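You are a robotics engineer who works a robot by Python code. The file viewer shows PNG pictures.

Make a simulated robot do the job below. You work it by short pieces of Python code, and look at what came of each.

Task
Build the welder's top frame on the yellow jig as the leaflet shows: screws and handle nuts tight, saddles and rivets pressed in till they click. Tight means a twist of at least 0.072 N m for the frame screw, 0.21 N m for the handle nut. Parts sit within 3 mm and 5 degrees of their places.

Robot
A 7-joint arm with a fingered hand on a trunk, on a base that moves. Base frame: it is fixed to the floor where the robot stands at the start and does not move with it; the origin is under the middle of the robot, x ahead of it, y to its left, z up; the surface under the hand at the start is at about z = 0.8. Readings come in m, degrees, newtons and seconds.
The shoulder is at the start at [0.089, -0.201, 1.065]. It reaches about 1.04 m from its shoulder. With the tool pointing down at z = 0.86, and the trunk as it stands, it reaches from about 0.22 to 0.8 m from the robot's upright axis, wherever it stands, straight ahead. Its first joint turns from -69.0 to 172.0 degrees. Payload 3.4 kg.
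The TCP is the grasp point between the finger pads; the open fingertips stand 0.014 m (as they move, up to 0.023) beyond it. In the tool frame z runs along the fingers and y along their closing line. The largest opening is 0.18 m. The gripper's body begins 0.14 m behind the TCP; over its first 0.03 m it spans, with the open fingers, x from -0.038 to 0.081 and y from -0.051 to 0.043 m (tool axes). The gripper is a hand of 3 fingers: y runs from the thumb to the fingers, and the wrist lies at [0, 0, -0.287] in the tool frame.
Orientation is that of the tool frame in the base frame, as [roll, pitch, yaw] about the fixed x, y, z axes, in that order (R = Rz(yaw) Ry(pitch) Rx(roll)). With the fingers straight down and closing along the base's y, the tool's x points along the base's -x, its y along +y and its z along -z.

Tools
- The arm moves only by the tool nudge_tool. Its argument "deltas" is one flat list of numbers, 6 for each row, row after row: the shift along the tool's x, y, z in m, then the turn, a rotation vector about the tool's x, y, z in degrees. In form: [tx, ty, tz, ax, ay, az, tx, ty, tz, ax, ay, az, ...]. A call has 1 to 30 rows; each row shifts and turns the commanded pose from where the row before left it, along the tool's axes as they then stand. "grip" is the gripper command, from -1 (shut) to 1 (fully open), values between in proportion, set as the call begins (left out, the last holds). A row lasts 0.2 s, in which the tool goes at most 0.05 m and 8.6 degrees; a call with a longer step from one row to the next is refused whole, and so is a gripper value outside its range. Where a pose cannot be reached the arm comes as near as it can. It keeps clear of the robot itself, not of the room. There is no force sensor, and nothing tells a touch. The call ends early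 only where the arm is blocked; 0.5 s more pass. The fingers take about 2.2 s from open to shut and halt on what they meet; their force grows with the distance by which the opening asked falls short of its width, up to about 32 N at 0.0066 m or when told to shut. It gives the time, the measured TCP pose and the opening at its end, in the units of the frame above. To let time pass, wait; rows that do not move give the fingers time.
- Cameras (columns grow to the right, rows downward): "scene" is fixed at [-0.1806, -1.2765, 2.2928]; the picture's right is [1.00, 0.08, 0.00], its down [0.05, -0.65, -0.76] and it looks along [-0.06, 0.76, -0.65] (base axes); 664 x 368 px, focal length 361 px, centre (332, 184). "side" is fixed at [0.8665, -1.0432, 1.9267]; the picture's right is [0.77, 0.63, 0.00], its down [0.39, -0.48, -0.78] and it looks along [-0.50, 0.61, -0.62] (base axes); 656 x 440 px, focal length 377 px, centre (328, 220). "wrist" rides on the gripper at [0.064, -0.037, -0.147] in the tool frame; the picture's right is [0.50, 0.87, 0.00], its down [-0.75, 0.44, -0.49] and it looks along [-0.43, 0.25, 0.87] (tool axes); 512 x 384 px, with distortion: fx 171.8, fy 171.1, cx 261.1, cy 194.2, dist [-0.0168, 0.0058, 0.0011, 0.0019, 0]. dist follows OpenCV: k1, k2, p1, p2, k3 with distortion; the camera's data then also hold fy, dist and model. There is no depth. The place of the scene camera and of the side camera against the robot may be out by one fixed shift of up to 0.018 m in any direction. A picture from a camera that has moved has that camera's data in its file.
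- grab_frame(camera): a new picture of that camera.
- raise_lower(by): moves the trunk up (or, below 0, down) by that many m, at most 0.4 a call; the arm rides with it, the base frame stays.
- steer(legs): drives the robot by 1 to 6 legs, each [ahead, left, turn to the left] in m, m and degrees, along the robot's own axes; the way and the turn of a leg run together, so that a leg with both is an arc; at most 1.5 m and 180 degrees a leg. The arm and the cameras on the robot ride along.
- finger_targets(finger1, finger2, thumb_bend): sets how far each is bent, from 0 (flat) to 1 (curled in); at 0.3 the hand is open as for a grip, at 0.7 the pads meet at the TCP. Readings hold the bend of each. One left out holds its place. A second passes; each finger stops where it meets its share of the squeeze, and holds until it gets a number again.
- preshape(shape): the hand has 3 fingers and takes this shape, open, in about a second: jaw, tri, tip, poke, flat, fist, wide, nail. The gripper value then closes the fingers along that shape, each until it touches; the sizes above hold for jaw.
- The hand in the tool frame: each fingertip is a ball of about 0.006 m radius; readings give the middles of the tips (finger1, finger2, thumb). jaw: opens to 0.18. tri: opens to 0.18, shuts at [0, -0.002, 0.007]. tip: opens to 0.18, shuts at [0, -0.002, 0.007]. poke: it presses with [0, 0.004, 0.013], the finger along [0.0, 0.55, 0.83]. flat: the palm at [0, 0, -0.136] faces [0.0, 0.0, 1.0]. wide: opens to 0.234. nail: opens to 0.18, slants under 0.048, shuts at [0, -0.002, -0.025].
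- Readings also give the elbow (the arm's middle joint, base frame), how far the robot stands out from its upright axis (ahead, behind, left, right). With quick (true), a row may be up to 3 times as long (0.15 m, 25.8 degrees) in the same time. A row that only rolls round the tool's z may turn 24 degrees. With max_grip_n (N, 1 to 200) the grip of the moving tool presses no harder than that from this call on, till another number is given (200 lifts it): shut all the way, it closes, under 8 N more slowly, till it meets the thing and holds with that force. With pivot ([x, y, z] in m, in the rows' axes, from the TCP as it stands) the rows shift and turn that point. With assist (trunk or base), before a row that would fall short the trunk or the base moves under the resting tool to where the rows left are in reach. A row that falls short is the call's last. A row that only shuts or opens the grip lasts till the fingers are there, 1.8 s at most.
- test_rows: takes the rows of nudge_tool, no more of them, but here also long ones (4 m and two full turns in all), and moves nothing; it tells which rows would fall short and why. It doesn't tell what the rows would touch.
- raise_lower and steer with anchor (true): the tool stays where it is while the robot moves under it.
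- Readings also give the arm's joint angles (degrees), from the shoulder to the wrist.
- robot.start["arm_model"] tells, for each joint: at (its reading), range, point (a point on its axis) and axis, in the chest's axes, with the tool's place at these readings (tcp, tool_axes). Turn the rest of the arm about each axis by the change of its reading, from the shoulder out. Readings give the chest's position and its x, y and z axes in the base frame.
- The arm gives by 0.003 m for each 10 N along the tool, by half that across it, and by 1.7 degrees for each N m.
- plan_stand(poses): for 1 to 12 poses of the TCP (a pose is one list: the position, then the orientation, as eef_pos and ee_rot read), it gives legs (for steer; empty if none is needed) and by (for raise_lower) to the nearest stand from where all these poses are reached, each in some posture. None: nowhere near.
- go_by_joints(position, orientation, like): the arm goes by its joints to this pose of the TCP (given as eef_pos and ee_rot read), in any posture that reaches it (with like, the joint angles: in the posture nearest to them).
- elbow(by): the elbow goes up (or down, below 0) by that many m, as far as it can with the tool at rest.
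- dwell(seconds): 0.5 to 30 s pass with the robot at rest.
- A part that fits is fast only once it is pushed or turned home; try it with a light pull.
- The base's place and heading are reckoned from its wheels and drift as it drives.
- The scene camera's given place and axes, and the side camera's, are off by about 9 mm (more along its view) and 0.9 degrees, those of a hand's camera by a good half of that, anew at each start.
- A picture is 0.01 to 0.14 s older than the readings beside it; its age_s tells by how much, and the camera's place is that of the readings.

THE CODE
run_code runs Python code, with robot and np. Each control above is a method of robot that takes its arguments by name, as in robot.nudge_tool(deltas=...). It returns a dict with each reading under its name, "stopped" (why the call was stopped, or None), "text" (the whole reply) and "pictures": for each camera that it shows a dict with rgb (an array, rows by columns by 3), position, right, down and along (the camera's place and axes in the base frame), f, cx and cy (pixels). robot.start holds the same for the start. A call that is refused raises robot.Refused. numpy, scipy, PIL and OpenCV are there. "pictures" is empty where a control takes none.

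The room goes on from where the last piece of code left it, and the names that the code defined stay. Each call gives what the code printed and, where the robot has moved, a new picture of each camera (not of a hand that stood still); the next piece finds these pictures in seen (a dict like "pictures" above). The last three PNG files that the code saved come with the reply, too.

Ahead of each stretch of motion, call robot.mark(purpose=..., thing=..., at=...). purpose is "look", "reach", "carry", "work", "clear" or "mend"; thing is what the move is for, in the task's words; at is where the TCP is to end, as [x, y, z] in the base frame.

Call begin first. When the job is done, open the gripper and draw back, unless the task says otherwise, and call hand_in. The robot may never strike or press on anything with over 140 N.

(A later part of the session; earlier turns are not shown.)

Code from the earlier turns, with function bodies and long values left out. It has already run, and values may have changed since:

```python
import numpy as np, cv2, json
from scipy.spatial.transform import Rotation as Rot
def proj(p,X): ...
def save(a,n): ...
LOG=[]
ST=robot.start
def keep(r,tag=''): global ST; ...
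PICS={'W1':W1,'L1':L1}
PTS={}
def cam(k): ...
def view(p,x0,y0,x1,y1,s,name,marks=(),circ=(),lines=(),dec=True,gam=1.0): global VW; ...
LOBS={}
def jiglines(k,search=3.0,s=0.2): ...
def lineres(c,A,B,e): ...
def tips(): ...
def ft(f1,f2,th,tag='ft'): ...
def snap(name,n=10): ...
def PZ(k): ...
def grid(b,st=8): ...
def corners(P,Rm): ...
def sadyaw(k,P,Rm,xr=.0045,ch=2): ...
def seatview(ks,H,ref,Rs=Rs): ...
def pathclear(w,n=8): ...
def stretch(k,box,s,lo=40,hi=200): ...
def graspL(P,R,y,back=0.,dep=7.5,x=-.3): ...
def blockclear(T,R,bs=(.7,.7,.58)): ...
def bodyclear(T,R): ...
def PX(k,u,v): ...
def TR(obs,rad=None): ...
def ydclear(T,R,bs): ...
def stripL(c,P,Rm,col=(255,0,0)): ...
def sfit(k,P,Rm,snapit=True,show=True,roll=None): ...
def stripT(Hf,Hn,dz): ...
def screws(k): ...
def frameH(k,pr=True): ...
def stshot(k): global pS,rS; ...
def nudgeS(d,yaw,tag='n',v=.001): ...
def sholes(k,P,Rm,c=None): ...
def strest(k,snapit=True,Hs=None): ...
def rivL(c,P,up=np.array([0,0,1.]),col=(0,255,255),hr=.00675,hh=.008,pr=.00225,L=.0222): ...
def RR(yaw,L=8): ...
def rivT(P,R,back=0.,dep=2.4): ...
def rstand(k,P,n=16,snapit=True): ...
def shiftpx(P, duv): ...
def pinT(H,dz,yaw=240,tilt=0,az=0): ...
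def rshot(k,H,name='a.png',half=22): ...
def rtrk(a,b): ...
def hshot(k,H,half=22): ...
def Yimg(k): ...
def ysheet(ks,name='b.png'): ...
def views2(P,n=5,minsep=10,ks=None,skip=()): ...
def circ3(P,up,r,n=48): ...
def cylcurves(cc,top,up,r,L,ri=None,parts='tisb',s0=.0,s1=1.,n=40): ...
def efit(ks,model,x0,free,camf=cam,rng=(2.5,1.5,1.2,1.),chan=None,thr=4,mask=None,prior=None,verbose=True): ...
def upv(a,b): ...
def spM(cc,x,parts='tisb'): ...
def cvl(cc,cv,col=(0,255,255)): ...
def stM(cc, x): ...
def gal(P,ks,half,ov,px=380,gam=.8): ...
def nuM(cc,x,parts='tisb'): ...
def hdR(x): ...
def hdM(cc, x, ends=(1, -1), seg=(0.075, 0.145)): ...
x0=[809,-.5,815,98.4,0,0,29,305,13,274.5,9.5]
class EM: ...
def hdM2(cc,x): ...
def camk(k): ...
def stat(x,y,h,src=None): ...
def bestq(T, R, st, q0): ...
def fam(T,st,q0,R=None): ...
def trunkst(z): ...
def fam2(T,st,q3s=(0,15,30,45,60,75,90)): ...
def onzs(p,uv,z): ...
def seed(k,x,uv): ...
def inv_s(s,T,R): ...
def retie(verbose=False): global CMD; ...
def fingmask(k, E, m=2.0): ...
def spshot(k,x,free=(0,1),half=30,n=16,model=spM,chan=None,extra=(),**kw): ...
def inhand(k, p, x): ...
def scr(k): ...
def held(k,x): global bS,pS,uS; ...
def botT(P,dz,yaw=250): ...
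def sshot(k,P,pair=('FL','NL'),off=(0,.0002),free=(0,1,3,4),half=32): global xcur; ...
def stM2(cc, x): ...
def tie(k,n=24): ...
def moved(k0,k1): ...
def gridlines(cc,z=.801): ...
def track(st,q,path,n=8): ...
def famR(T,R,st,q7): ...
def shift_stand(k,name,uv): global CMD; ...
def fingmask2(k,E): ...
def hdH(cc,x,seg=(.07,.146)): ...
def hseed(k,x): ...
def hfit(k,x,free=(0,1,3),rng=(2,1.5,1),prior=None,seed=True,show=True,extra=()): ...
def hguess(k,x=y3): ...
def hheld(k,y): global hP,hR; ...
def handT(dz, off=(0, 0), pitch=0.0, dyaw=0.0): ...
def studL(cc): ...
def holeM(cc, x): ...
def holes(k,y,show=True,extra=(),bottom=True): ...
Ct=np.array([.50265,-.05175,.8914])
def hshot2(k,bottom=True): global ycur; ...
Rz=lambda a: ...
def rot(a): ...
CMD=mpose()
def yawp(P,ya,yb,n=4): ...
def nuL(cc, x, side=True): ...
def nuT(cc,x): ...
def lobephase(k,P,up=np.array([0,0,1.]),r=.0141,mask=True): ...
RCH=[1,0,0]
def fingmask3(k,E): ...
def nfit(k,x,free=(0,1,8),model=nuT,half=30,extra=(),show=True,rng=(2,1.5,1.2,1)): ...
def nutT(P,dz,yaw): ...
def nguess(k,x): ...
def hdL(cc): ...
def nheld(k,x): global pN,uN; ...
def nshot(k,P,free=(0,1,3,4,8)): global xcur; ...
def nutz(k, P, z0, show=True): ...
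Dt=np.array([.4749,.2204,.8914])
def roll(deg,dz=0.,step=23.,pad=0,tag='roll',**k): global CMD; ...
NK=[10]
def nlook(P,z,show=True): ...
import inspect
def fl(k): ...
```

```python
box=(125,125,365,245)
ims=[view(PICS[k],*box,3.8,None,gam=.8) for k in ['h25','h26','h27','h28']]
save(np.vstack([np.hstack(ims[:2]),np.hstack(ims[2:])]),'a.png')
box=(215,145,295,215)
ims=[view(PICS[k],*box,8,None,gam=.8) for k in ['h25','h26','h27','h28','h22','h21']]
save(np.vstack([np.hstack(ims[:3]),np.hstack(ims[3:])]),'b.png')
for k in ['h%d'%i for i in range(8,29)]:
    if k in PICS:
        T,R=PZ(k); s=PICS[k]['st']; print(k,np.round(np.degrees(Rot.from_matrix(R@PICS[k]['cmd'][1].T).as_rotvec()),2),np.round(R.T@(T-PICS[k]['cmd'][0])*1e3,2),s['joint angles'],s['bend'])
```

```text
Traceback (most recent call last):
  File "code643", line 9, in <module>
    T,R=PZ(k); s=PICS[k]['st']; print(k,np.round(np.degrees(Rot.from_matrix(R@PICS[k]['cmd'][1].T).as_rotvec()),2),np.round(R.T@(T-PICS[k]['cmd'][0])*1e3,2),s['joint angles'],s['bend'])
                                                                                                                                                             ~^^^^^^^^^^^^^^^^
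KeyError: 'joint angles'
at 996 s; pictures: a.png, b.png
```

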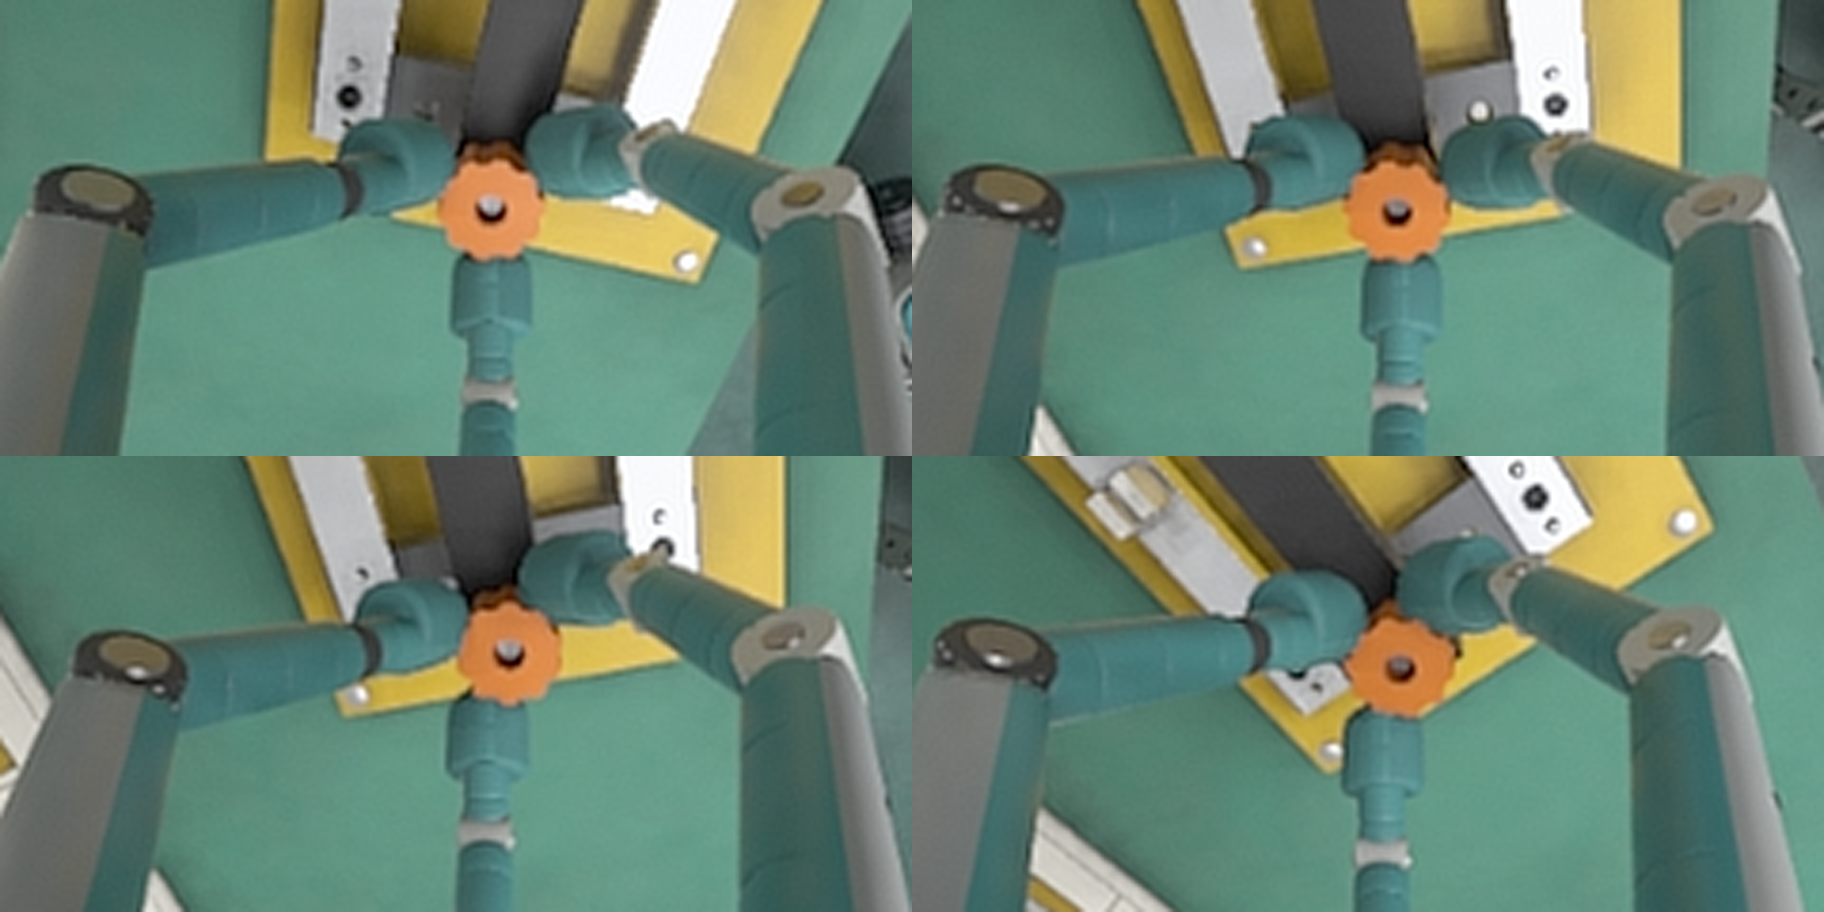

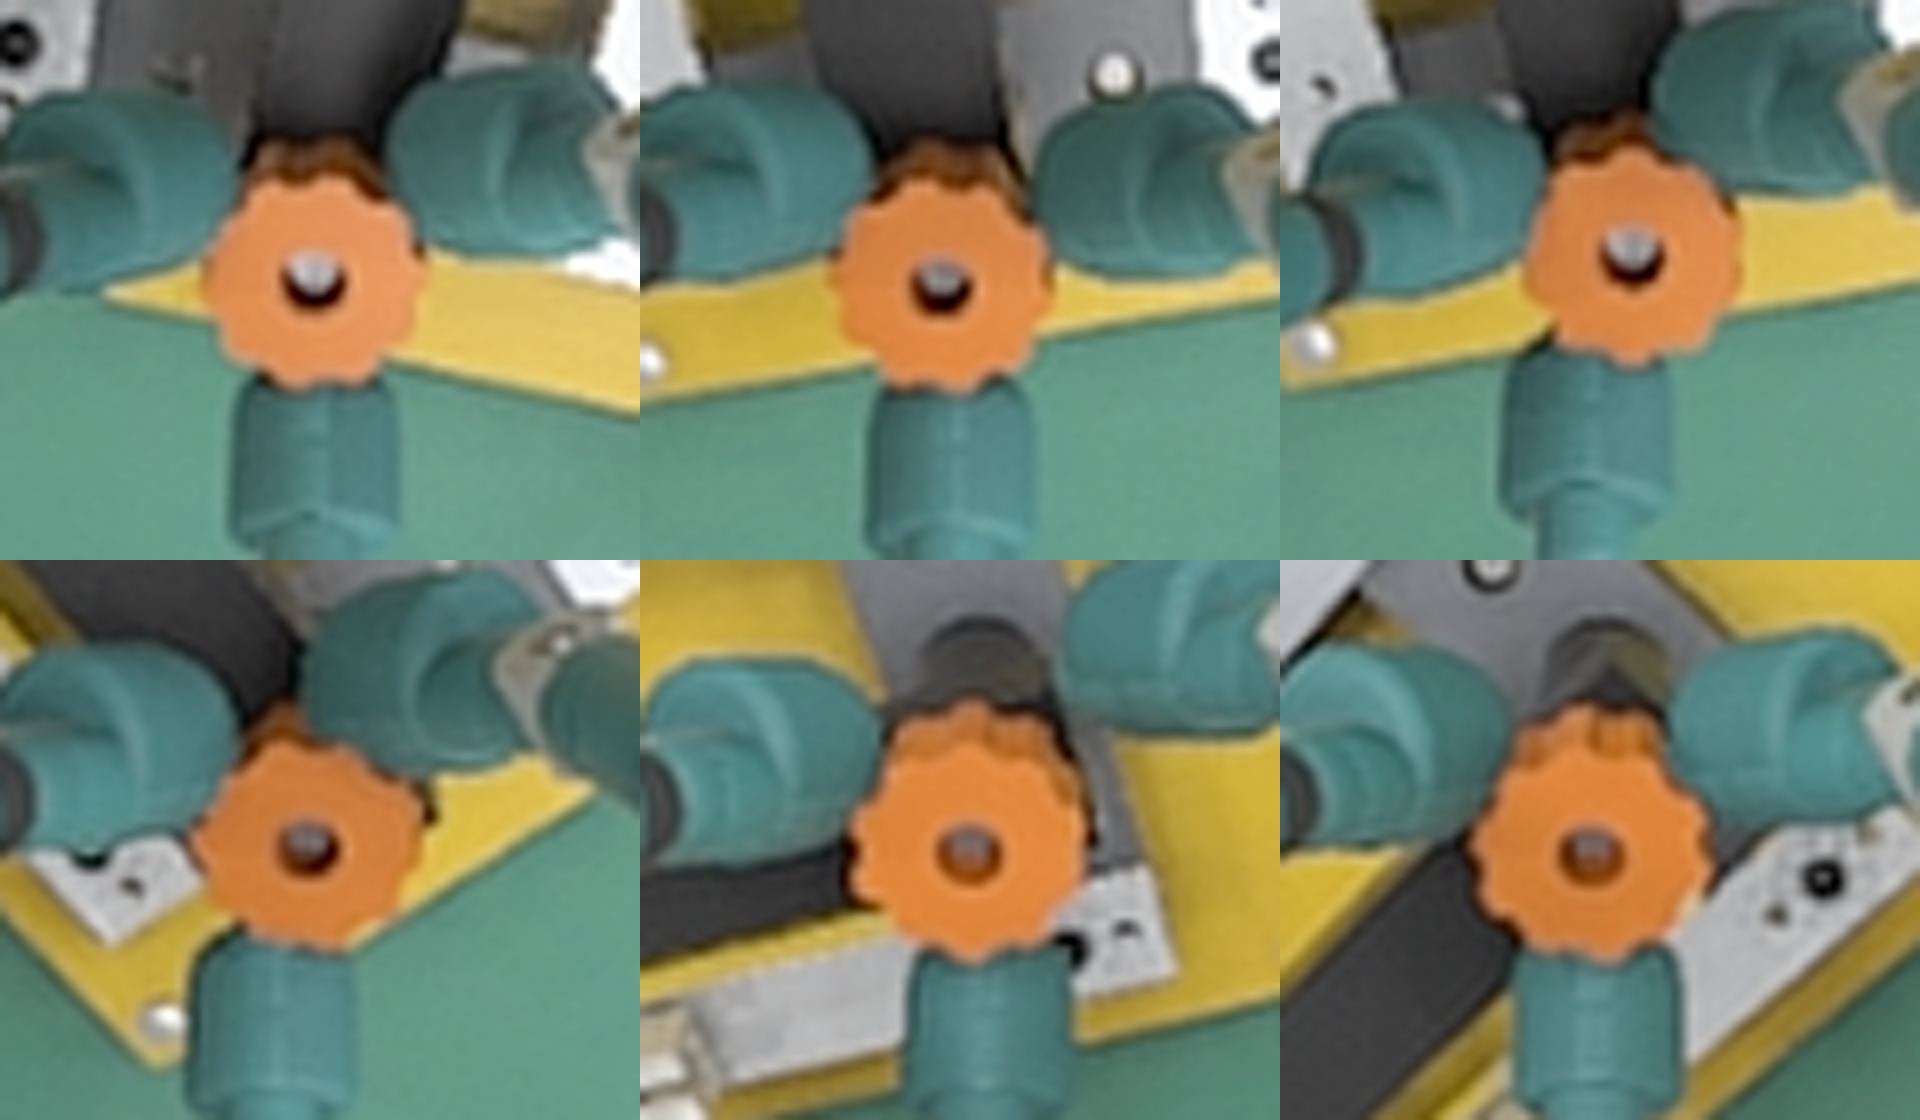

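```python
r=keep(robot.dwell(seconds=0.5),'dwell'); print(r['time'],tips(),r['bend'],r['joint angles'])
y=nlook(Dt,897.8)
print(PICS['h28']['st'].keys())
for tag,r in LOG[-32:]:
    print(tag,r['time'],r['joint angles'],r['ee_rot'],r['bend'],np.round(np.array(r['fingertips'])*1e3,1).tolist())
```

```text
996.2 [[16.8, -6.7, 9.3], [-16.2, 6.0, 9.2], [0.4, -15.0, 8.7]] [0.67, 0.65, 0.67] [-32.8, 73.5, 52.4, 86.4, -105.0, 103.1, 94.4]
h29 t 996.2 top z 898.2 (by size 896.4) off axis [-0.9  0.6] phase 4.4 rel 10.5 yaw 209.9 TCP-axis [  0.9  -1.1 901.6] pose-cmd [2.5 0.3 2. ] q7 94.4 [[16.8, -6.7, 9.3], [-16.2, 6.0, 9.2], [0.4, -15.0, 8.7]] [0.67, 0.65, 0.67]
dict_keys(['stopped', 'text', 'taken', 'pictures'])
inut 938.7 [-35.5, 70.2, 57.5, 91.8, -107.4, 102.1, -156.7] [175.5, -0.2, 101.7] [0.64, 0.64, 0.66] [[16.3, 9.7, 8.8], [-15.6, 10.2, 7.7], [-0.1, -14.5, 7.3]]
inut 939.6 [-35.6, 70.0, 57.0, 91.8, -107.5, 101.6, -156.7] [175.5, -0.2, 101.7] [0.64, 0.64, 0.66] [[16.3, 9.7, 8.8], [-15.6, 10.2, 7.7], [-0.1, -14.5, 7.3]]
inut 940.7 [-35.6, 69.9, 56.7, 91.8, -107.6, 101.1, -156.7] [175.4, -0.2, 101.7] [0.64, 0.64, 0.66] [[16.3, 9.7, 8.8], [-15.6, 10.2, 7.7], [-0.1, -14.5, 7.3]]
n 941.5 [-35.5, 70.1, 56.6, 91.6, -107.5, 101.0, -156.7] [175.4, -0.2, 101.7] [0.65, 0.65, 0.66] [[15.8, 6.3, 7.4], [-15.8, 7.2, 7.0], [0.1, -18.1, 7.6]]
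ft 942.6 [-35.6, 70.0, 56.6, 91.8, -107.5, 101.2, -156.6] [175.5, -0.2, 101.7] [0.62, 0.62, 0.62] [[20.6, 12.2, 8.4], [-22.1, 11.4, 7.1], [-0.2, -25.1, 8.3]]
n 944.0 [-35.5, 74.1, 53.8, 86.3, -103.8, 102.1, -165.6] [179.8, -0.1, 109.8] [0.62, 0.62, 0.62] [[20.6, 12.2, 8.4], [-22.1, 11.4, 7.1], [-0.2, -25.1, 8.3]]
ft 945.1 [-35.5, 74.1, 53.8, 86.4, -103.8, 102.1, -165.6] [179.8, -0.1, 109.8] [0.65, 0.65, 0.65] [[16.1, 9.3, 8.0], [-14.9, 9.1, 7.8], [-0.1, -17.6, 7.3]]
roll 946.7 [-32.0, 73.4, 51.6, 86.4, -105.3, 103.2, -85.9] [179.8, -0.1, 29.8] [0.65, 0.64, 0.65] [[16.1, 9.2, 6.9], [-16.3, 8.8, 7.1], [0.4, -19.6, 8.8]]
roll 949.8 [-25.3, 71.4, 48.1, 86.5, -108.4, 105.9, 163.2] [-179.9, 0.1, 140.0] [0.65, 0.65, 0.65] [[16.1, 9.2, 6.9], [-15.7, 9.0, 6.8], [-0.3, -17.8, 6.6]]
ft 950.7 [-25.3, 71.4, 48.2, 86.5, -108.3, 106.0, 163.1] [-180.0, 0.0, 140.0] [0.62, 0.62, 0.62] [[21.3, 13.6, 7.0], [-21.2, 12.6, 7.8], [-0.1, -23.8, 7.3]]
roll 954.5 [-40.7, 75.4, 56.2, 86.1, -101.7, 99.7, -165.1] [179.9, 0.0, 109.8] [0.62, 0.62, 0.62] [[20.4, 12.0, 6.4], [-21.2, 12.6, 7.8], [-0.1, -23.8, 7.3]]
ft 955.8 [-40.8, 75.3, 56.2, 86.2, -101.9, 99.8, -165.0] [179.8, 0.1, 109.9] [0.65, 0.65, 0.66] [[15.6, 9.5, 6.4], [-14.3, 8.5, 7.5], [0.1, -16.3, 7.7]]
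roll 959.5 [-26.6, 72.0, 49.0, 86.5, -107.7, 105.8, 163.7] [-179.8, 0.0, 139.6] [0.65, 0.65, 0.66] [[15.6, 9.5, 6.4], [-14.3, 8.5, 7.5], [0.4, -17.6, 7.9]]
ft 960.5 [-26.6, 72.0, 49.0, 86.5, -107.7, 105.6, 163.5] [-179.7, 0.1, 139.8] [0.62, 0.62, 0.62] [[21.2, 12.0, 7.1], [-21.6, 13.3, 8.1], [0.6, -24.1, 7.7]]
roll 964.1 [-41.5, 75.4, 56.5, 86.1, -101.4, 99.4, -165.1] [-179.8, 0.1, 109.7] [0.62, 0.62, 0.62] [[21.2, 12.0, 7.1], [-21.6, 13.3, 8.1], [0.6, -24.1, 7.7]]
ft 965.2 [-41.5, 75.4, 56.4, 86.1, -101.4, 99.4, -165.1] [-179.8, 0.1, 109.7] [0.65, 0.65, 0.66] [[15.4, 9.5, 8.3], [-15.7, 9.9, 8.3], [-0.2, -17.1, 6.8]]
roll 969.0 [-26.4, 71.7, 48.8, 86.7, -107.9, 105.6, 163.6] [-179.9, 0.1, 139.8] [0.65, 0.65, 0.65] [[14.2, 9.0, 8.6], [-17.1, 7.9, 7.6], [-0.2, -17.1, 6.8]]
ft 970.1 [-26.4, 71.8, 48.8, 86.7, -107.9, 105.6, 163.5] [-179.8, 0.1, 139.8] [0.62, 0.62, 0.62] [[22.0, 12.9, 7.1], [-21.6, 12.0, 6.6], [0.3, -24.9, 6.6]]
roll 973.6 [-41.8, 75.5, 56.8, 86.1, -101.4, 99.3, -165.1] [-180.0, 0.0, 109.8] [0.62, 0.62, 0.62] [[20.6, 12.2, 8.1], [-21.2, 12.0, 7.2], [0.3, -24.9, 6.6]]
ft 974.7 [-41.8, 75.5, 56.8, 86.1, -101.4, 99.4, -165.0] [-180.0, 0.1, 109.8] [0.65, 0.65, 0.66] [[14.9, 8.1, 7.8], [-16.0, 9.5, 8.6], [-0.1, -17.4, 7.5]]
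roll 978.5 [-25.8, 71.3, 48.0, 86.7, -108.4, 105.3, 163.8] [-180.0, 0.3, 139.4] [0.65, 0.64, 0.65] [[15.8, 9.1, 6.6], [-15.9, 9.2, 8.1], [0.1, -17.1, 6.5]]
ft 979.6 [-25.7, 71.4, 47.8, 86.5, -108.3, 105.1, 163.6] [179.9, 0.1, 139.6] [0.62, 0.62, 0.62] [[21.1, 11.6, 6.9], [-21.6, 12.7, 7.3], [-0.3, -24.5, 6.8]]
roll 983.2 [-41.4, 75.2, 56.2, 86.2, -101.7, 99.1, -165.0] [179.9, 0.1, 109.8] [0.62, 0.62, 0.62] [[21.1, 11.6, 6.9], [-21.6, 12.7, 7.3], [0.4, -24.4, 7.5]]
ft 984.5 [-41.4, 75.2, 56.2, 86.2, -101.6, 99.1, -165.0] [179.9, 0.1, 109.8] [0.65, 0.65, 0.65] [[14.8, 9.8, 8.5], [-14.7, 9.3, 7.0], [0.2, -16.8, 7.2]]
roll 988.2 [-27.7, 72.1, 49.3, 86.5, -107.4, 105.1, 164.1] [-179.6, 0.1, 139.2] [0.62, 0.64, 0.65] [[24.8, 7.6, 9.9], [-13.9, 13.3, 7.8], [-0.4, -15.2, 5.5]]
ft 989.3 [-27.6, 72.2, 49.1, 86.3, -107.0, 104.8, 163.9] [-179.9, -0.1, 139.6] [0.61, 0.61, 0.61] [[23.4, 13.2, 6.6], [-23.1, 14.1, 7.0], [-0.9, -27.0, 7.3]]
roll 991.3 [-34.1, 73.8, 52.6, 86.1, -104.1, 102.2, 44.4] [179.9, 0.2, -100.5] [0.61, 0.61, 0.61] [[23.4, 13.2, 6.6], [-23.1, 14.1, 7.0], [-0.9, -27.0, 7.3]]
ft 992.4 [-34.1, 73.8, 52.6, 86.1, -104.1, 102.2, 44.5] [179.9, 0.1, -100.6] [0.65, 0.65, 0.66] [[16.0, 8.0, 8.1], [-14.9, 9.6, 8.2], [0.4, -16.8, 7.2]]
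roll 993.4 [-34.8, 73.8, 53.4, 86.4, -104.0, 102.2, 69.1] [179.9, 0.2, -125.0] [0.65, 0.64, 0.66] [[13.7, 8.8, 7.6], [-16.7, 9.4, 8.3], [-0.9, -17.7, 8.3]]
ft 994.5 [-34.6, 74.1, 53.5, 86.3, -104.0, 102.0, 69.6] [-179.7, 0.4, -125.3] [0.63, 0.66, 0.69] [[22.2, 3.4, 11.3], [-12.2, 6.3, 10.2], [0.5, -12.9, 9.6]]
roll 995.7 [-32.8, 73.3, 52.4, 86.8, -105.0, 103.2, 94.4] [180.0, 0.1, -150.3] [0.67, 0.65, 0.64] [[15.7, -2.7, 8.9], [-19.2, 3.1, 6.5], [-0.4, -16.5, 5.7]]
dwell 996.2 [-32.8, 73.5, 52.4, 86.4, -105.0, 103.1, 94.4] [-180.0, 0.1, -150.6] [0.67, 0.65, 0.67] [[16.8, -6.7, 9.3], [-16.2, 6.0, 9.2], [0.4, -15.0, 8.7]]
at 996 s; pictures: scene, wrist, side, a.png
```

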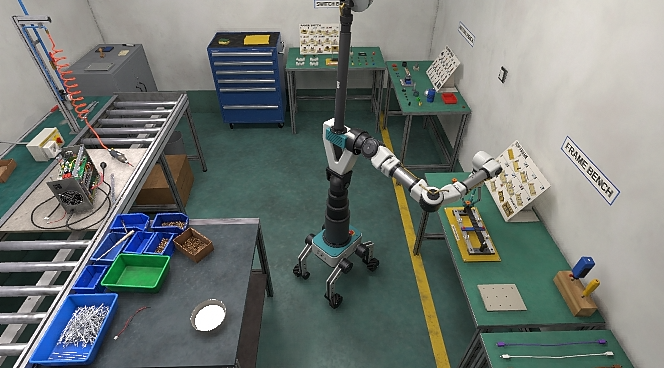

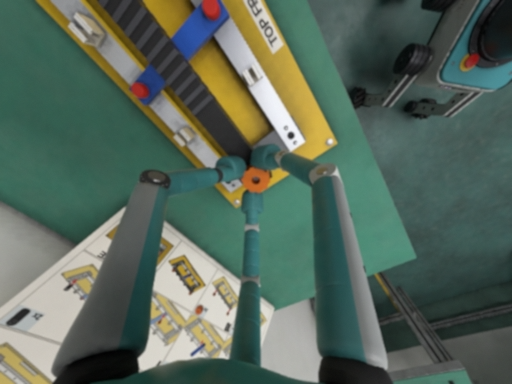

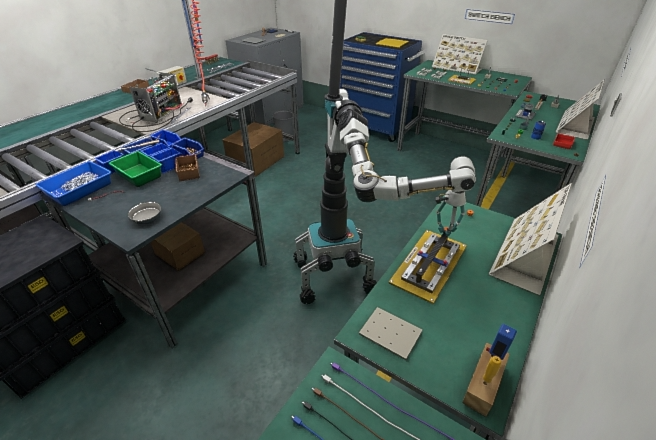

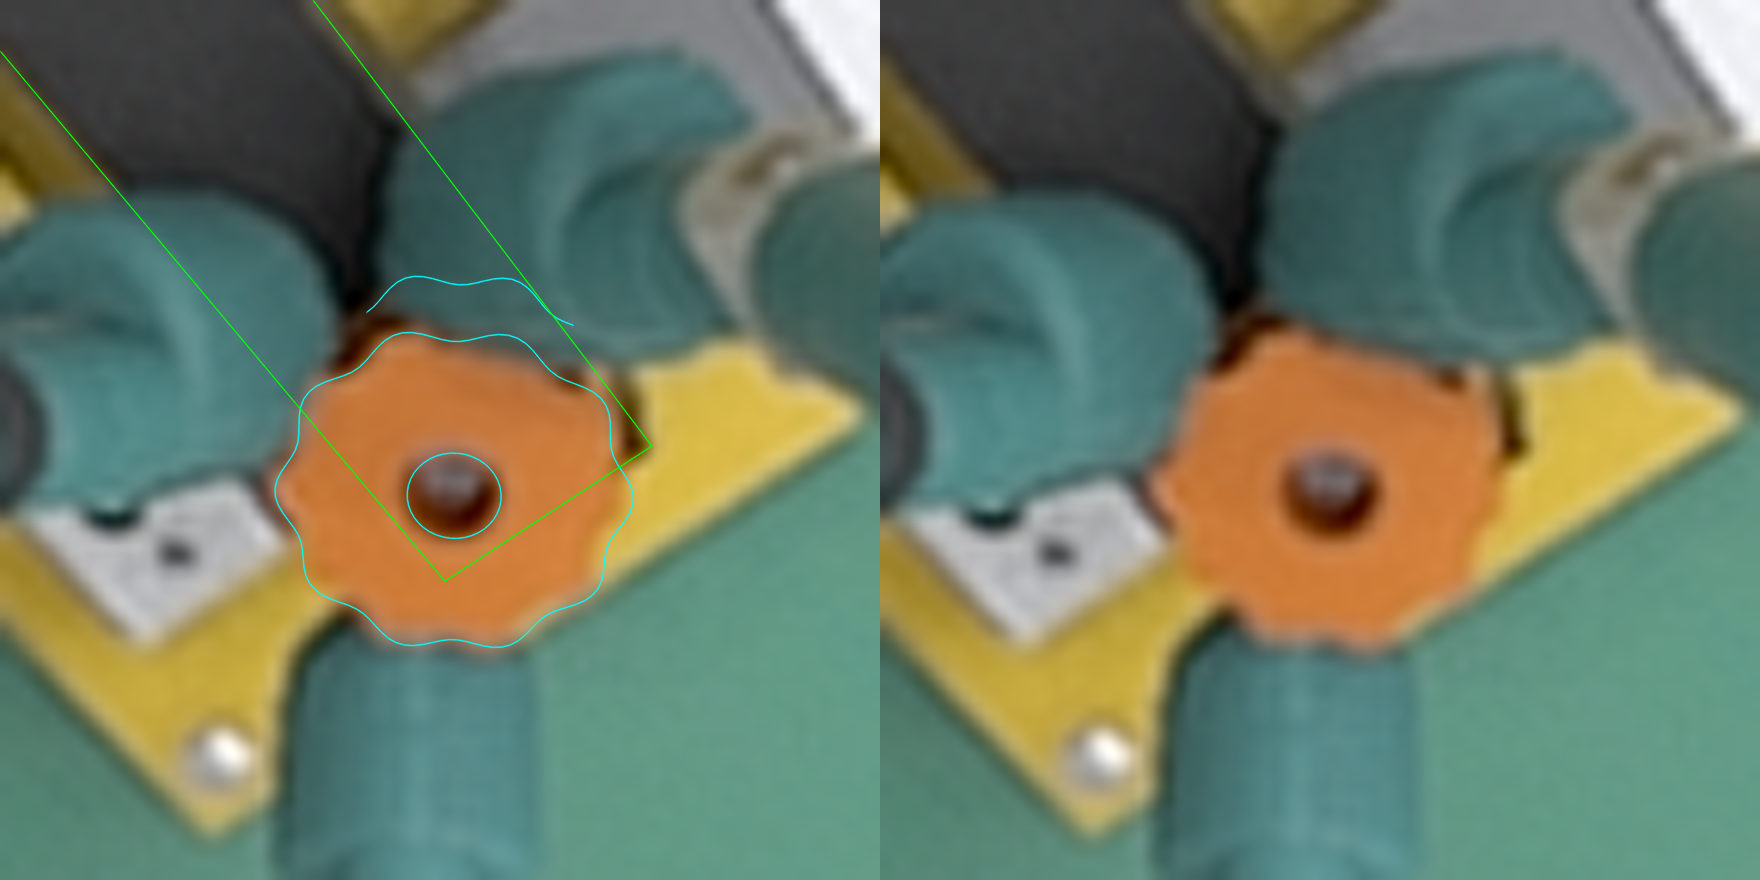

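```python
def lag(k):
    T,R=PZ(k); return np.degrees(Rot.from_matrix(R@PICS[k]['cmd'][1].T).as_rotvec())[2]
def nl(P,z,show=False):
    y=nlook(P,z,show); print('   lag %.2f'%lag('h%d'%(NK[0]-1)),ST['joint angles']); return y
ft(.62,.62,.62); nl(Dt,897.5)
roll(-90,dz=0.); nl(Dt,897.5)
ft(.667,.667,.667); nl(Dt,897.5)
roll(18,dz=1.0,step=4.5); y=nl(Dt,897.5,True)
```

```text
t 997.7 None w 0.0267 bend [0.62, 0.62, 0.62] tips [[20.6, 11.5, 8.5], [-22.2, 11.3, 6.8], [-0.5, -24.1, 7.1]] err [0.8 2.4 0.2]
h30 t 997.7 top z 898.8 (by size 897.2) off axis [-0.8  0.6] phase 16.9 rel 22.8 yaw 210.1 TCP-axis [ -0.2   0.8 900.3] pose-cmd [1.4 2.2 0.6] q7 94.3 [[20.6, 11.5, 8.5], [-22.2, 11.3, 6.8], [-0.5, -24.1, 7.1]] [0.62, 0.62, 0.62]
   lag 0.11 [-32.8, 73.5, 52.1, 86.4, -104.8, 102.9, 94.3]
t 999.2 pos [474.4 221.2 899.5] q [ -36.8   74.4   53.8   86.1 -103.1  101.     4.4] err [ 1.1  2.3 -0.1] [0.19 0.09 0.29]
h31 t 999.2 top z 901.3 (by size 893.5) off axis [-0.1 -0.1] phase 16.0 rel 3.8 yaw 300.3 TCP-axis [  0.1   0.6 899.9] pose-cmd [1.7 2.1 0.3] q7 4.4 [[20.6, 11.5, 8.5], [-22.2, 11.3, 6.8], [-0.5, -24.1, 7.1]] [0.62, 0.62, 0.62]
   lag 0.27 [-36.8, 74.4, 53.8, 86.1, -103.1, 101.0, 4.4]
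t 1000.4 None w 0.0145 bend [0.65, 0.65, 0.66] tips [[14.7, 9.8, 7.4], [-16.5, 9.2, 8.4], [0.0, -16.9, 7.1]] err [1.  2.4 0. ]
h32 t 1000.4 top z 900.7 (by size 895.7) off axis [0.2 0.3] phase 14.3 rel 2.1 yaw 300.2 TCP-axis [ -0.    0.8 900. ] pose-cmd [1.6 2.2 0.4] q7 4.5 [[14.7, 9.8, 7.4], [-16.5, 9.2, 8.4], [0.0, -16.9, 7.1]] [0.65, 0.65, 0.66]
   lag 0.24 [-36.8, 74.4, 53.9, 86.2, -103.1, 101.0, 4.5]
t 1001.9 pos [475.8 221.  898.7] q [ -35.5   73.9   53.3   86.4 -103.9  101.5   22.5] err [2.5 2.  0. ] [ 0.08 -0.3   0.09]
h33 t 1001.9 top z 901.2 (by size 896.1) off axis [-0.5 -0.3] phase 5.0 rel 11.0 yaw 282.1 TCP-axis [  0.2   0.2 899.2] pose-cmd [1.8 1.6 0.6] q7 22.5 [[13.9, 8.9, 8.5], [-16.7, 7.7, 7.8], [-0.2, -16.7, 7.8]] [0.65, 0.65, 0.66]
   lag 0.09 [-35.5, 73.9, 53.3, 86.4, -103.9, 101.5, 22.5]
at 1002 s; pictures: scene, wrist, side, a.png
```

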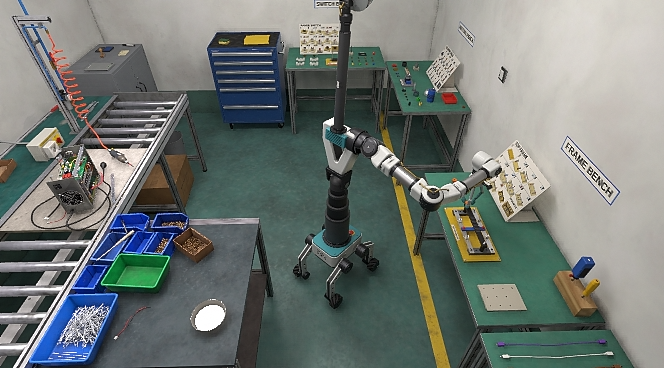

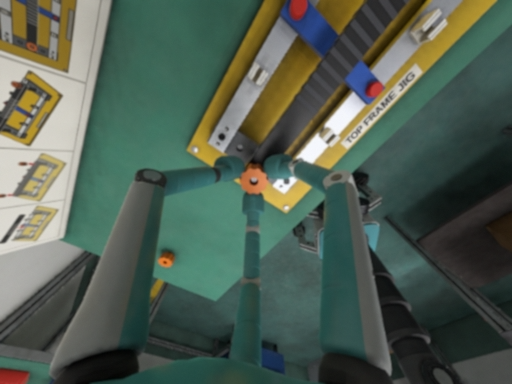

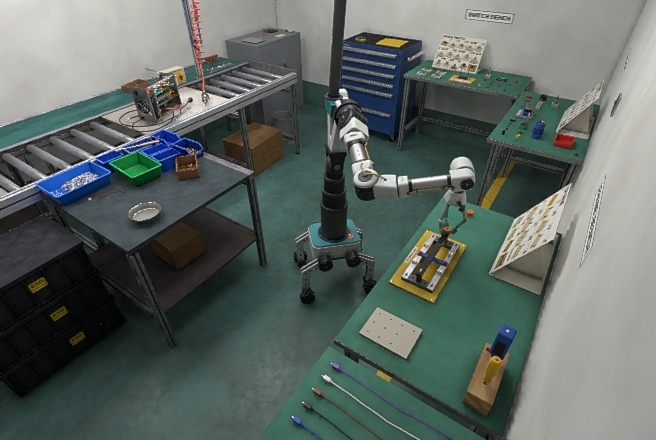

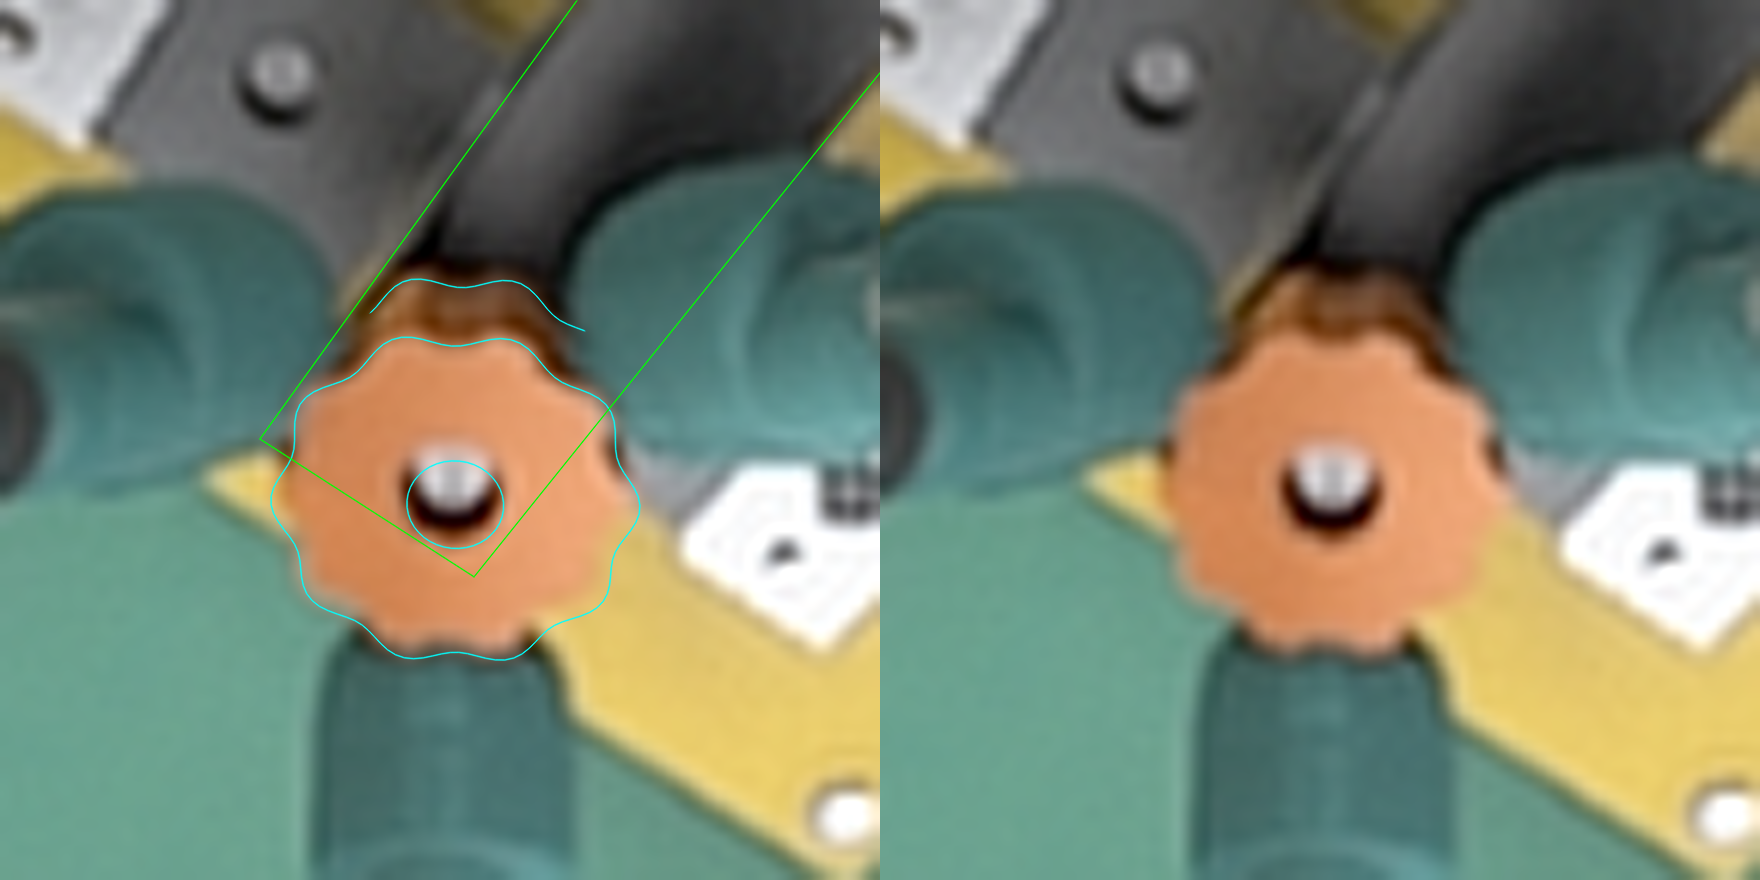

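```python
print(RCH)
for ks,ph in [(['h23','h24'],25),(['h30','h31'],16.5),(['h23','h24','h25'],25),(['h30','h31','h32'],16)]:
    x=np.r_[Dt[:2]*1e3,897.8,0,0,27.75,7.6,13.4,ph,.62]
    for ch in [RCH,[1,-1,0]]:
        y,_=efit(ks,nuT,x,[0,1,2,5,8],rng=(1.5,1.2,1,1),chan=ch,verbose=False); print(ks,ch,np.round(y,2))
```

```text
[1, 0, 0]
['h23', 'h24'] [1, 0, 0] [474.24 220.79 898.72   0.     0.    27.54   7.6   13.4   25.25   0.62]
['h23', 'h24'] [1, -1, 0] [474.14 220.84 898.14   0.     0.    27.7    7.6   13.4   26.08   0.62]
['h30', 'h31'] [1, 0, 0] [474.25 220.81 898.28   0.     0.    27.36   7.6   13.4   16.37   0.62]
['h30', 'h31'] [1, -1, 0] [474.32 220.75 897.79   0.     0.    27.35   7.6   13.4   17.32   0.62]
['h23', 'h24', 'h25'] [1, 0, 0] [474.2  220.75 898.67   0.     0.    27.54   7.6   13.4   25.28   0.62]
['h23', 'h24', 'h25'] [1, -1, 0] [474.14 220.84 898.07   0.     0.    27.78   7.6   13.4   26.28   0.62]
['h30', 'h31', 'h32'] [1, 0, 0] [474.24 220.75 898.35   0.     0.    27.33   7.6   13.4   16.09   0.62]
['h30', 'h31', 'h32'] [1, -1, 0] [474.3  220.69 897.8    0.     0.    27.41   7.6   13.4   16.94   0.62]
at 1002 s; pictures: none, as the robot has not moved
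```

```python
def nph(P,z,show=False):
    # phase of the nut from the lobes (red minus green), nut height held
    k='h%d'%NK[0]; NK[0]+=1; snap(k,16); jiglines(k)
    for l in [l for l in LOBS if l[0]==k]:
        if np.abs(lineres(cam(k),PTS[l[1]],PTS[l[2]],LOBS[l][0])).max()>2.5: del LOBS[l]
    retie(); return nph2(k,P,z,show)
def nph2(k,P,z,show=False):
    cc=cam(k); x=np.r_[P[:2]*1e3,z,0,0,27.6,7.6,13.4,0,.62]; x[8]=lobephase(k,x[:3]*1e-3)[0]
    def m(cc,x): return nuL(cc,x,False)[:1]
    y,_=efit([k],m,x,[0,1,8],rng=(1.5,1.2,1),chan=[1,-1,0],verbose=False); y2,_=efit([k],m,y,[0,1,8],rng=(1.2,1),chan=[1,0,0],verbose=False)
    T,R=PZ(k); yaw=np.degrees(np.arctan2(R[1,0],R[0,0])); v=cc['position']-P; v[2]=0; v/=np.linalg.norm(v); d=y[:2]-P[:2]*1e3
    print(k,'t',ST['time'],'phase %.1f %.1f yaw %.1f lag %.2f'%(y[8]%36,y2[8]%36,yaw%360,lag(k)),'off',np.round(d,1),'toward cam %.1f'%(d@v[:2]),'pose-cmd',np.round((T-CMD[0])*1e3,1),'z %.1f'%(T[2]*1e3),'q7',ST['joint angles'][6],tips())
    if show:
        u=proj(cc,y[:3]*1e-3); half=36; box=(int(u[0])-half,int(u[1])-half-4,int(u[0])+half,int(u[1])+half-4)
        save(np.hstack([view(PICS[k],*box,440/half,None,gam=.8,lines=cvl(cc,nuL(cc,y))),view(PICS[k],*box,440/half,None,gam=.8)]),'a.png')
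    return y
Dn=np.array([.4742,.2208,.8914])
for k in ['h22','h23','h24','h25','h26','h27','h28','h29','h30','h31','h32','h33']: nph2(k,Dn,898.)
print()
for i in range(3):
    roll(28,step=14); nph(Dn,898.,i==2)
```

```text
h22 t 1001.9 phase 25.5 25.5 yaw 139.8 lag -0.24 off [ 0.4 -0.1] toward cam -0.4 pose-cmd [ 0.9 -0.7 -1.9] z 896.8 q7 22.5 [[13.9, 8.9, 8.5], [-16.7, 7.7, 7.8], [-0.2, -16.7, 7.8]]
h23 t 1001.9 phase 26.3 24.7 yaw 140.0 lag -0.05 off [0.1 0. ] toward cam -0.1 pose-cmd [ 1.5  2.4 -1.2] z 897.4 q7 22.5 [[13.9, 8.9, 8.5], [-16.7, 7.7, 7.8], [-0.2, -16.7, 7.8]]
h24 t 1001.9 phase 25.3 25.9 yaw 260.0 lag -0.03 off [-0.2  0.1] toward cam -0.2 pose-cmd [1.6 1.9 2. ] z 900.6 q7 22.5 [[13.9, 8.9, 8.5], [-16.7, 7.7, 7.8], [-0.2, -16.7, 7.8]]
h25 t 1001.9 phase 25.7 25.3 yaw 259.9 lag -0.12 off [-0.1  0.2] toward cam -0.2 pose-cmd [1.5 1.7 2.2] z 900.8 q7 22.5 [[13.9, 8.9, 8.5], [-16.7, 7.7, 7.8], [-0.2, -16.7, 7.8]]
h26 t 1001.9 phase 22.4 23.1 yaw 235.4 lag 0.40 off [1.  0.5] toward cam -0.7 pose-cmd [0.9 1.6 1.6] z 900.3 q7 22.5 [[13.9, 8.9, 8.5], [-16.7, 7.7, 7.8], [-0.2, -16.7, 7.8]]
h27 t 1001.9 phase 13.1 12.2 yaw 235.1 lag 0.07 off [-0.2  0.3] toward cam -0.2 pose-cmd [6.2 3.8 3.7] z 902.3 q7 22.5 [[13.9, 8.9, 8.5], [-16.7, 7.7, 7.8], [-0.2, -16.7, 7.8]]
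h28 t 1001.9 phase 2.4 2.8 yaw 210.1 lag 0.11 off [-0.1  0.2] toward cam -0.1 pose-cmd [0.4 1.4 1.8] z 900.4 q7 22.5 [[13.9, 8.9, 8.5], [-16.7, 7.7, 7.8], [-0.2, -16.7, 7.8]]
h29 t 1001.9 phase 1.6 2.0 yaw 209.9 lag -0.11 off [-0.   0.1] toward cam -0.1 pose-cmd [2.6 0.3 2.9] z 901.6 q7 22.5 [[13.9, 8.9, 8.5], [-16.7, 7.7, 7.8], [-0.2, -16.7, 7.8]]
h30 t 1001.9 phase 17.0 17.4 yaw 210.1 lag 0.11 off [-0.   0.2] toward cam -0.2 pose-cmd [1.4 2.2 1.6] z 900.3 q7 22.5 [[13.9, 8.9, 8.5], [-16.7, 7.7, 7.8], [-0.2, -16.7, 7.8]]
h31 t 1001.9 phase 16.6 15.2 yaw 300.3 lag 0.27 off [ 0.1 -0.2] toward cam 0.2 pose-cmd [1.7 2.1 1.3] z 900.0 q7 22.5 [[13.9, 8.9, 8.5], [-16.7, 7.7, 7.8], [-0.2, -16.7, 7.8]]
h32 t 1001.9 phase 15.0 15.6 yaw 300.2 lag 0.24 off [-0.1 -0.2] toward cam 0.0 pose-cmd [1.6 2.2 1.4] z 900.0 q7 22.5 [[13.9, 8.9, 8.5], [-16.7, 7.7, 7.8], [-0.2, -16.7, 7.8]]
h33 t 1001.9 phase 4.9 3.8 yaw 282.1 lag 0.09 off [0.2 0.2] toward cam -0.1 pose-cmd [1.8 1.6 0.6] z 899.2 q7 22.5 [[13.9, 8.9, 8.5], [-16.7, 7.7, 7.8], [-0.2, -16.7, 7.8]]

t 1003.0 pos [475.9 221.  898.7] q [ -33.3   73.4   52.1   86.5 -104.9  102.3   50.3] err [2.7 2.  0. ] [ 0.09 -0.13  0.09]
h34 t 1003.0 phase 29.5 29.0 yaw 254.2 lag 0.20 off [ 0. -0.] toward cam 0.0 pose-cmd [2.  1.6 1.1] z 899.8 q7 50.3 [[17.7, 6.9, 8.4], [-18.4, 7.4, 8.1], [-0.2, -16.7, 7.8]]
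t 1004.0 pos [477.7 220.5 899.2] q [ -32.4   73.2   51.5   86.5 -105.4  102.4   78.3] err [4.4 1.5 0.5] [ 0.03 -0.43  0.09]
h35 t 1004.0 phase 25.9 28.4 yaw 226.1 lag 0.13 off [-0.2 -0.6] toward cam 0.6 pose-cmd [3.6 1.  0.6] z 899.3 q7 78.3 [[20.1, 3.7, 8.6], [-13.1, 11.8, 8.2], [-0.5, -14.1, 7.1]]
t 1005.1 pos [474.8 221.5 901.6] q [ -30.    72.8   50.1   86.4 -106.2  103.5  106.1] err [1.6 2.5 2.9] [-0.21 -0.29  0.19]
h36 t 1005.1 phase 21.1 21.6 yaw 198.2 lag 0.19 off [-0.2 -0. ] toward cam 0.2 pose-cmd [2.  3.  2.5] z 901.1 q7 106.1 [[15.7, 10.1, 7.7], [-7.4, 18.9, 7.9], [0.1, -18.2, 10.8]]
at 1005 s; pictures: scene, wrist, side, a.png
```

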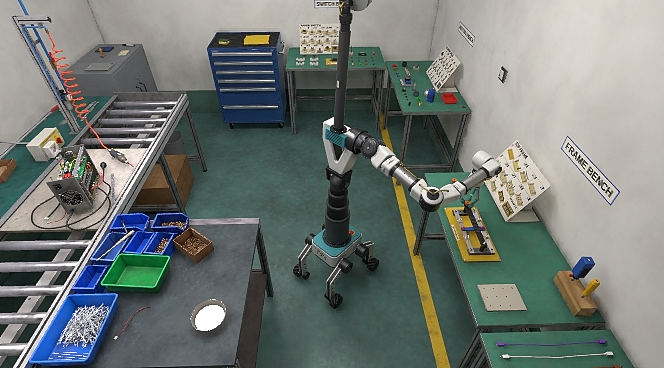

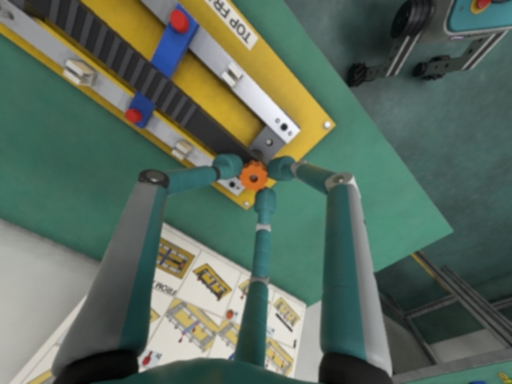

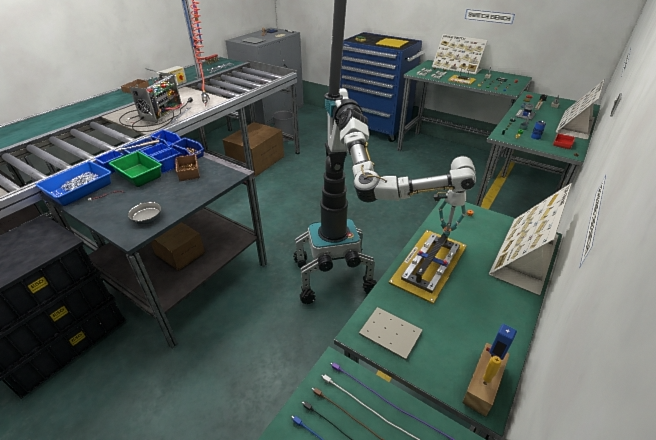

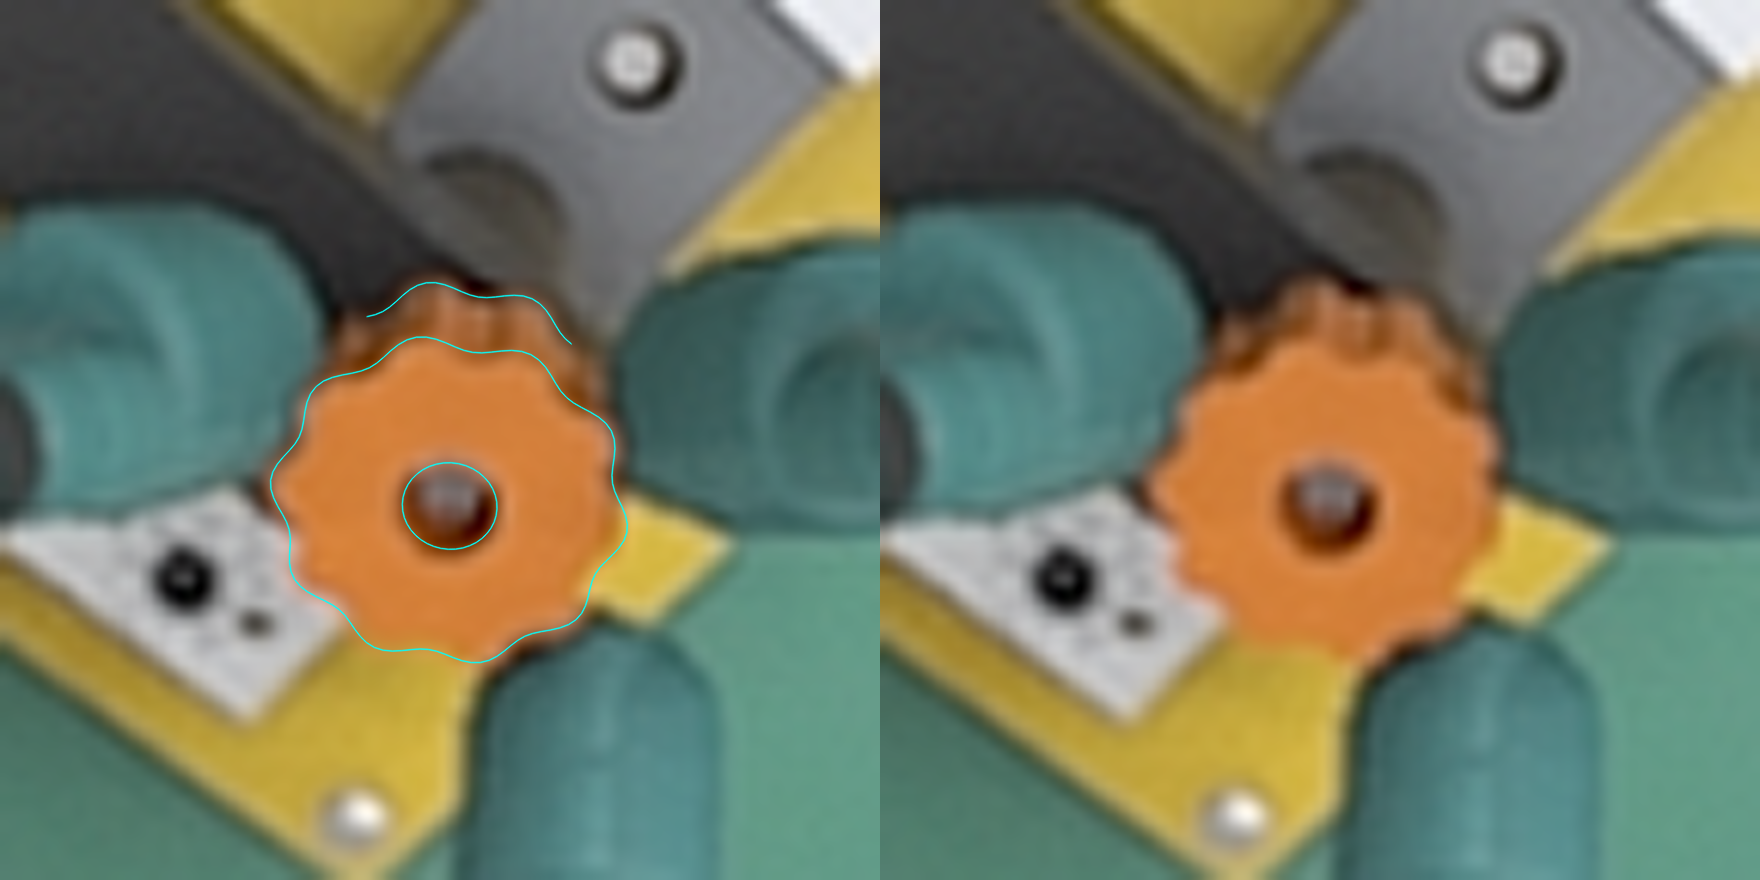

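```python
def zoom(k,P,half,lines=None,gam=.6,size=440):
    cc=cam(k); u=proj(cc,P); box=(int(u[0])-half,int(u[1])-half,int(u[0])+half,int(u[1])+half); return view(PICS[k],*box,size/2/half,None,gam=gam,lines=lines)
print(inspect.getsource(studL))
ims=[];ims2=[]
for k in ['h23','h22','h20','h18']:
    cc=cam(k); ims.append(zoom(k,Ct-[0,0,.01],18,studL(cc)+hdL(cc),size=468)); ims2.append(zoom(k,Ct-[0,0,.01],18,None,size=468))
save(np.vstack([np.hstack(ims),np.hstack(ims2)]),'a.png')
ims=[];ims2=[]
x0=np.array([468.3,506.6,819.8,0,0,27.75,7.6,13.4,0,.62])
for k in ['h23','h36','h30','h24','h31']:
    cc=cam(k); P=x0[:3]*1e-3; L=[(proj(cc,circ3(P-[0,0,d*1e-3],np.array([0,0,1.]),r,40)[0]),col) for d,r,col in [(0,.0139,(0,255,255)),(13.5,.0139,(0,255,255)),(18.8,.009,(255,0,0))]]
    ims.append(zoom(k,P-[0,0,.008],22,L,size=352)); ims2.append(zoom(k,P-[0,0,.008],22,None,size=352))
save(np.vstack([np.hstack(ims),np.hstack(ims2)]),'b.png')
```

```text
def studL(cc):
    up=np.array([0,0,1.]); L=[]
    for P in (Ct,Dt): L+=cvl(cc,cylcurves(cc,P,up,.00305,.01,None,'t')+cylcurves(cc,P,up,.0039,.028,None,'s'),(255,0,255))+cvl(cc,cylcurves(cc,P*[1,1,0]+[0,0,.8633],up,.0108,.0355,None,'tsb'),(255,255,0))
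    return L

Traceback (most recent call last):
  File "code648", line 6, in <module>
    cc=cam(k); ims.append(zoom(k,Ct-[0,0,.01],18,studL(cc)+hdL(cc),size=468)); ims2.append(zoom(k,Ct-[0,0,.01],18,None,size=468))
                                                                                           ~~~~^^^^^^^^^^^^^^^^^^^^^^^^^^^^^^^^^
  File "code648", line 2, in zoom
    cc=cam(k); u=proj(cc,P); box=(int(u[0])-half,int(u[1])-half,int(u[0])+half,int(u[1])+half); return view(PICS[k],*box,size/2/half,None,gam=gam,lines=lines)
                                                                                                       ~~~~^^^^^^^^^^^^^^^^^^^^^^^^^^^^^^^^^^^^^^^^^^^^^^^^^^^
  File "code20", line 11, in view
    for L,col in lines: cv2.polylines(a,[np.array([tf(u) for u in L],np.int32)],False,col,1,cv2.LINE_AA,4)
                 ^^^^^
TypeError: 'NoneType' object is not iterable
at 1005 s; pictures: none, as the robot has not moved
```

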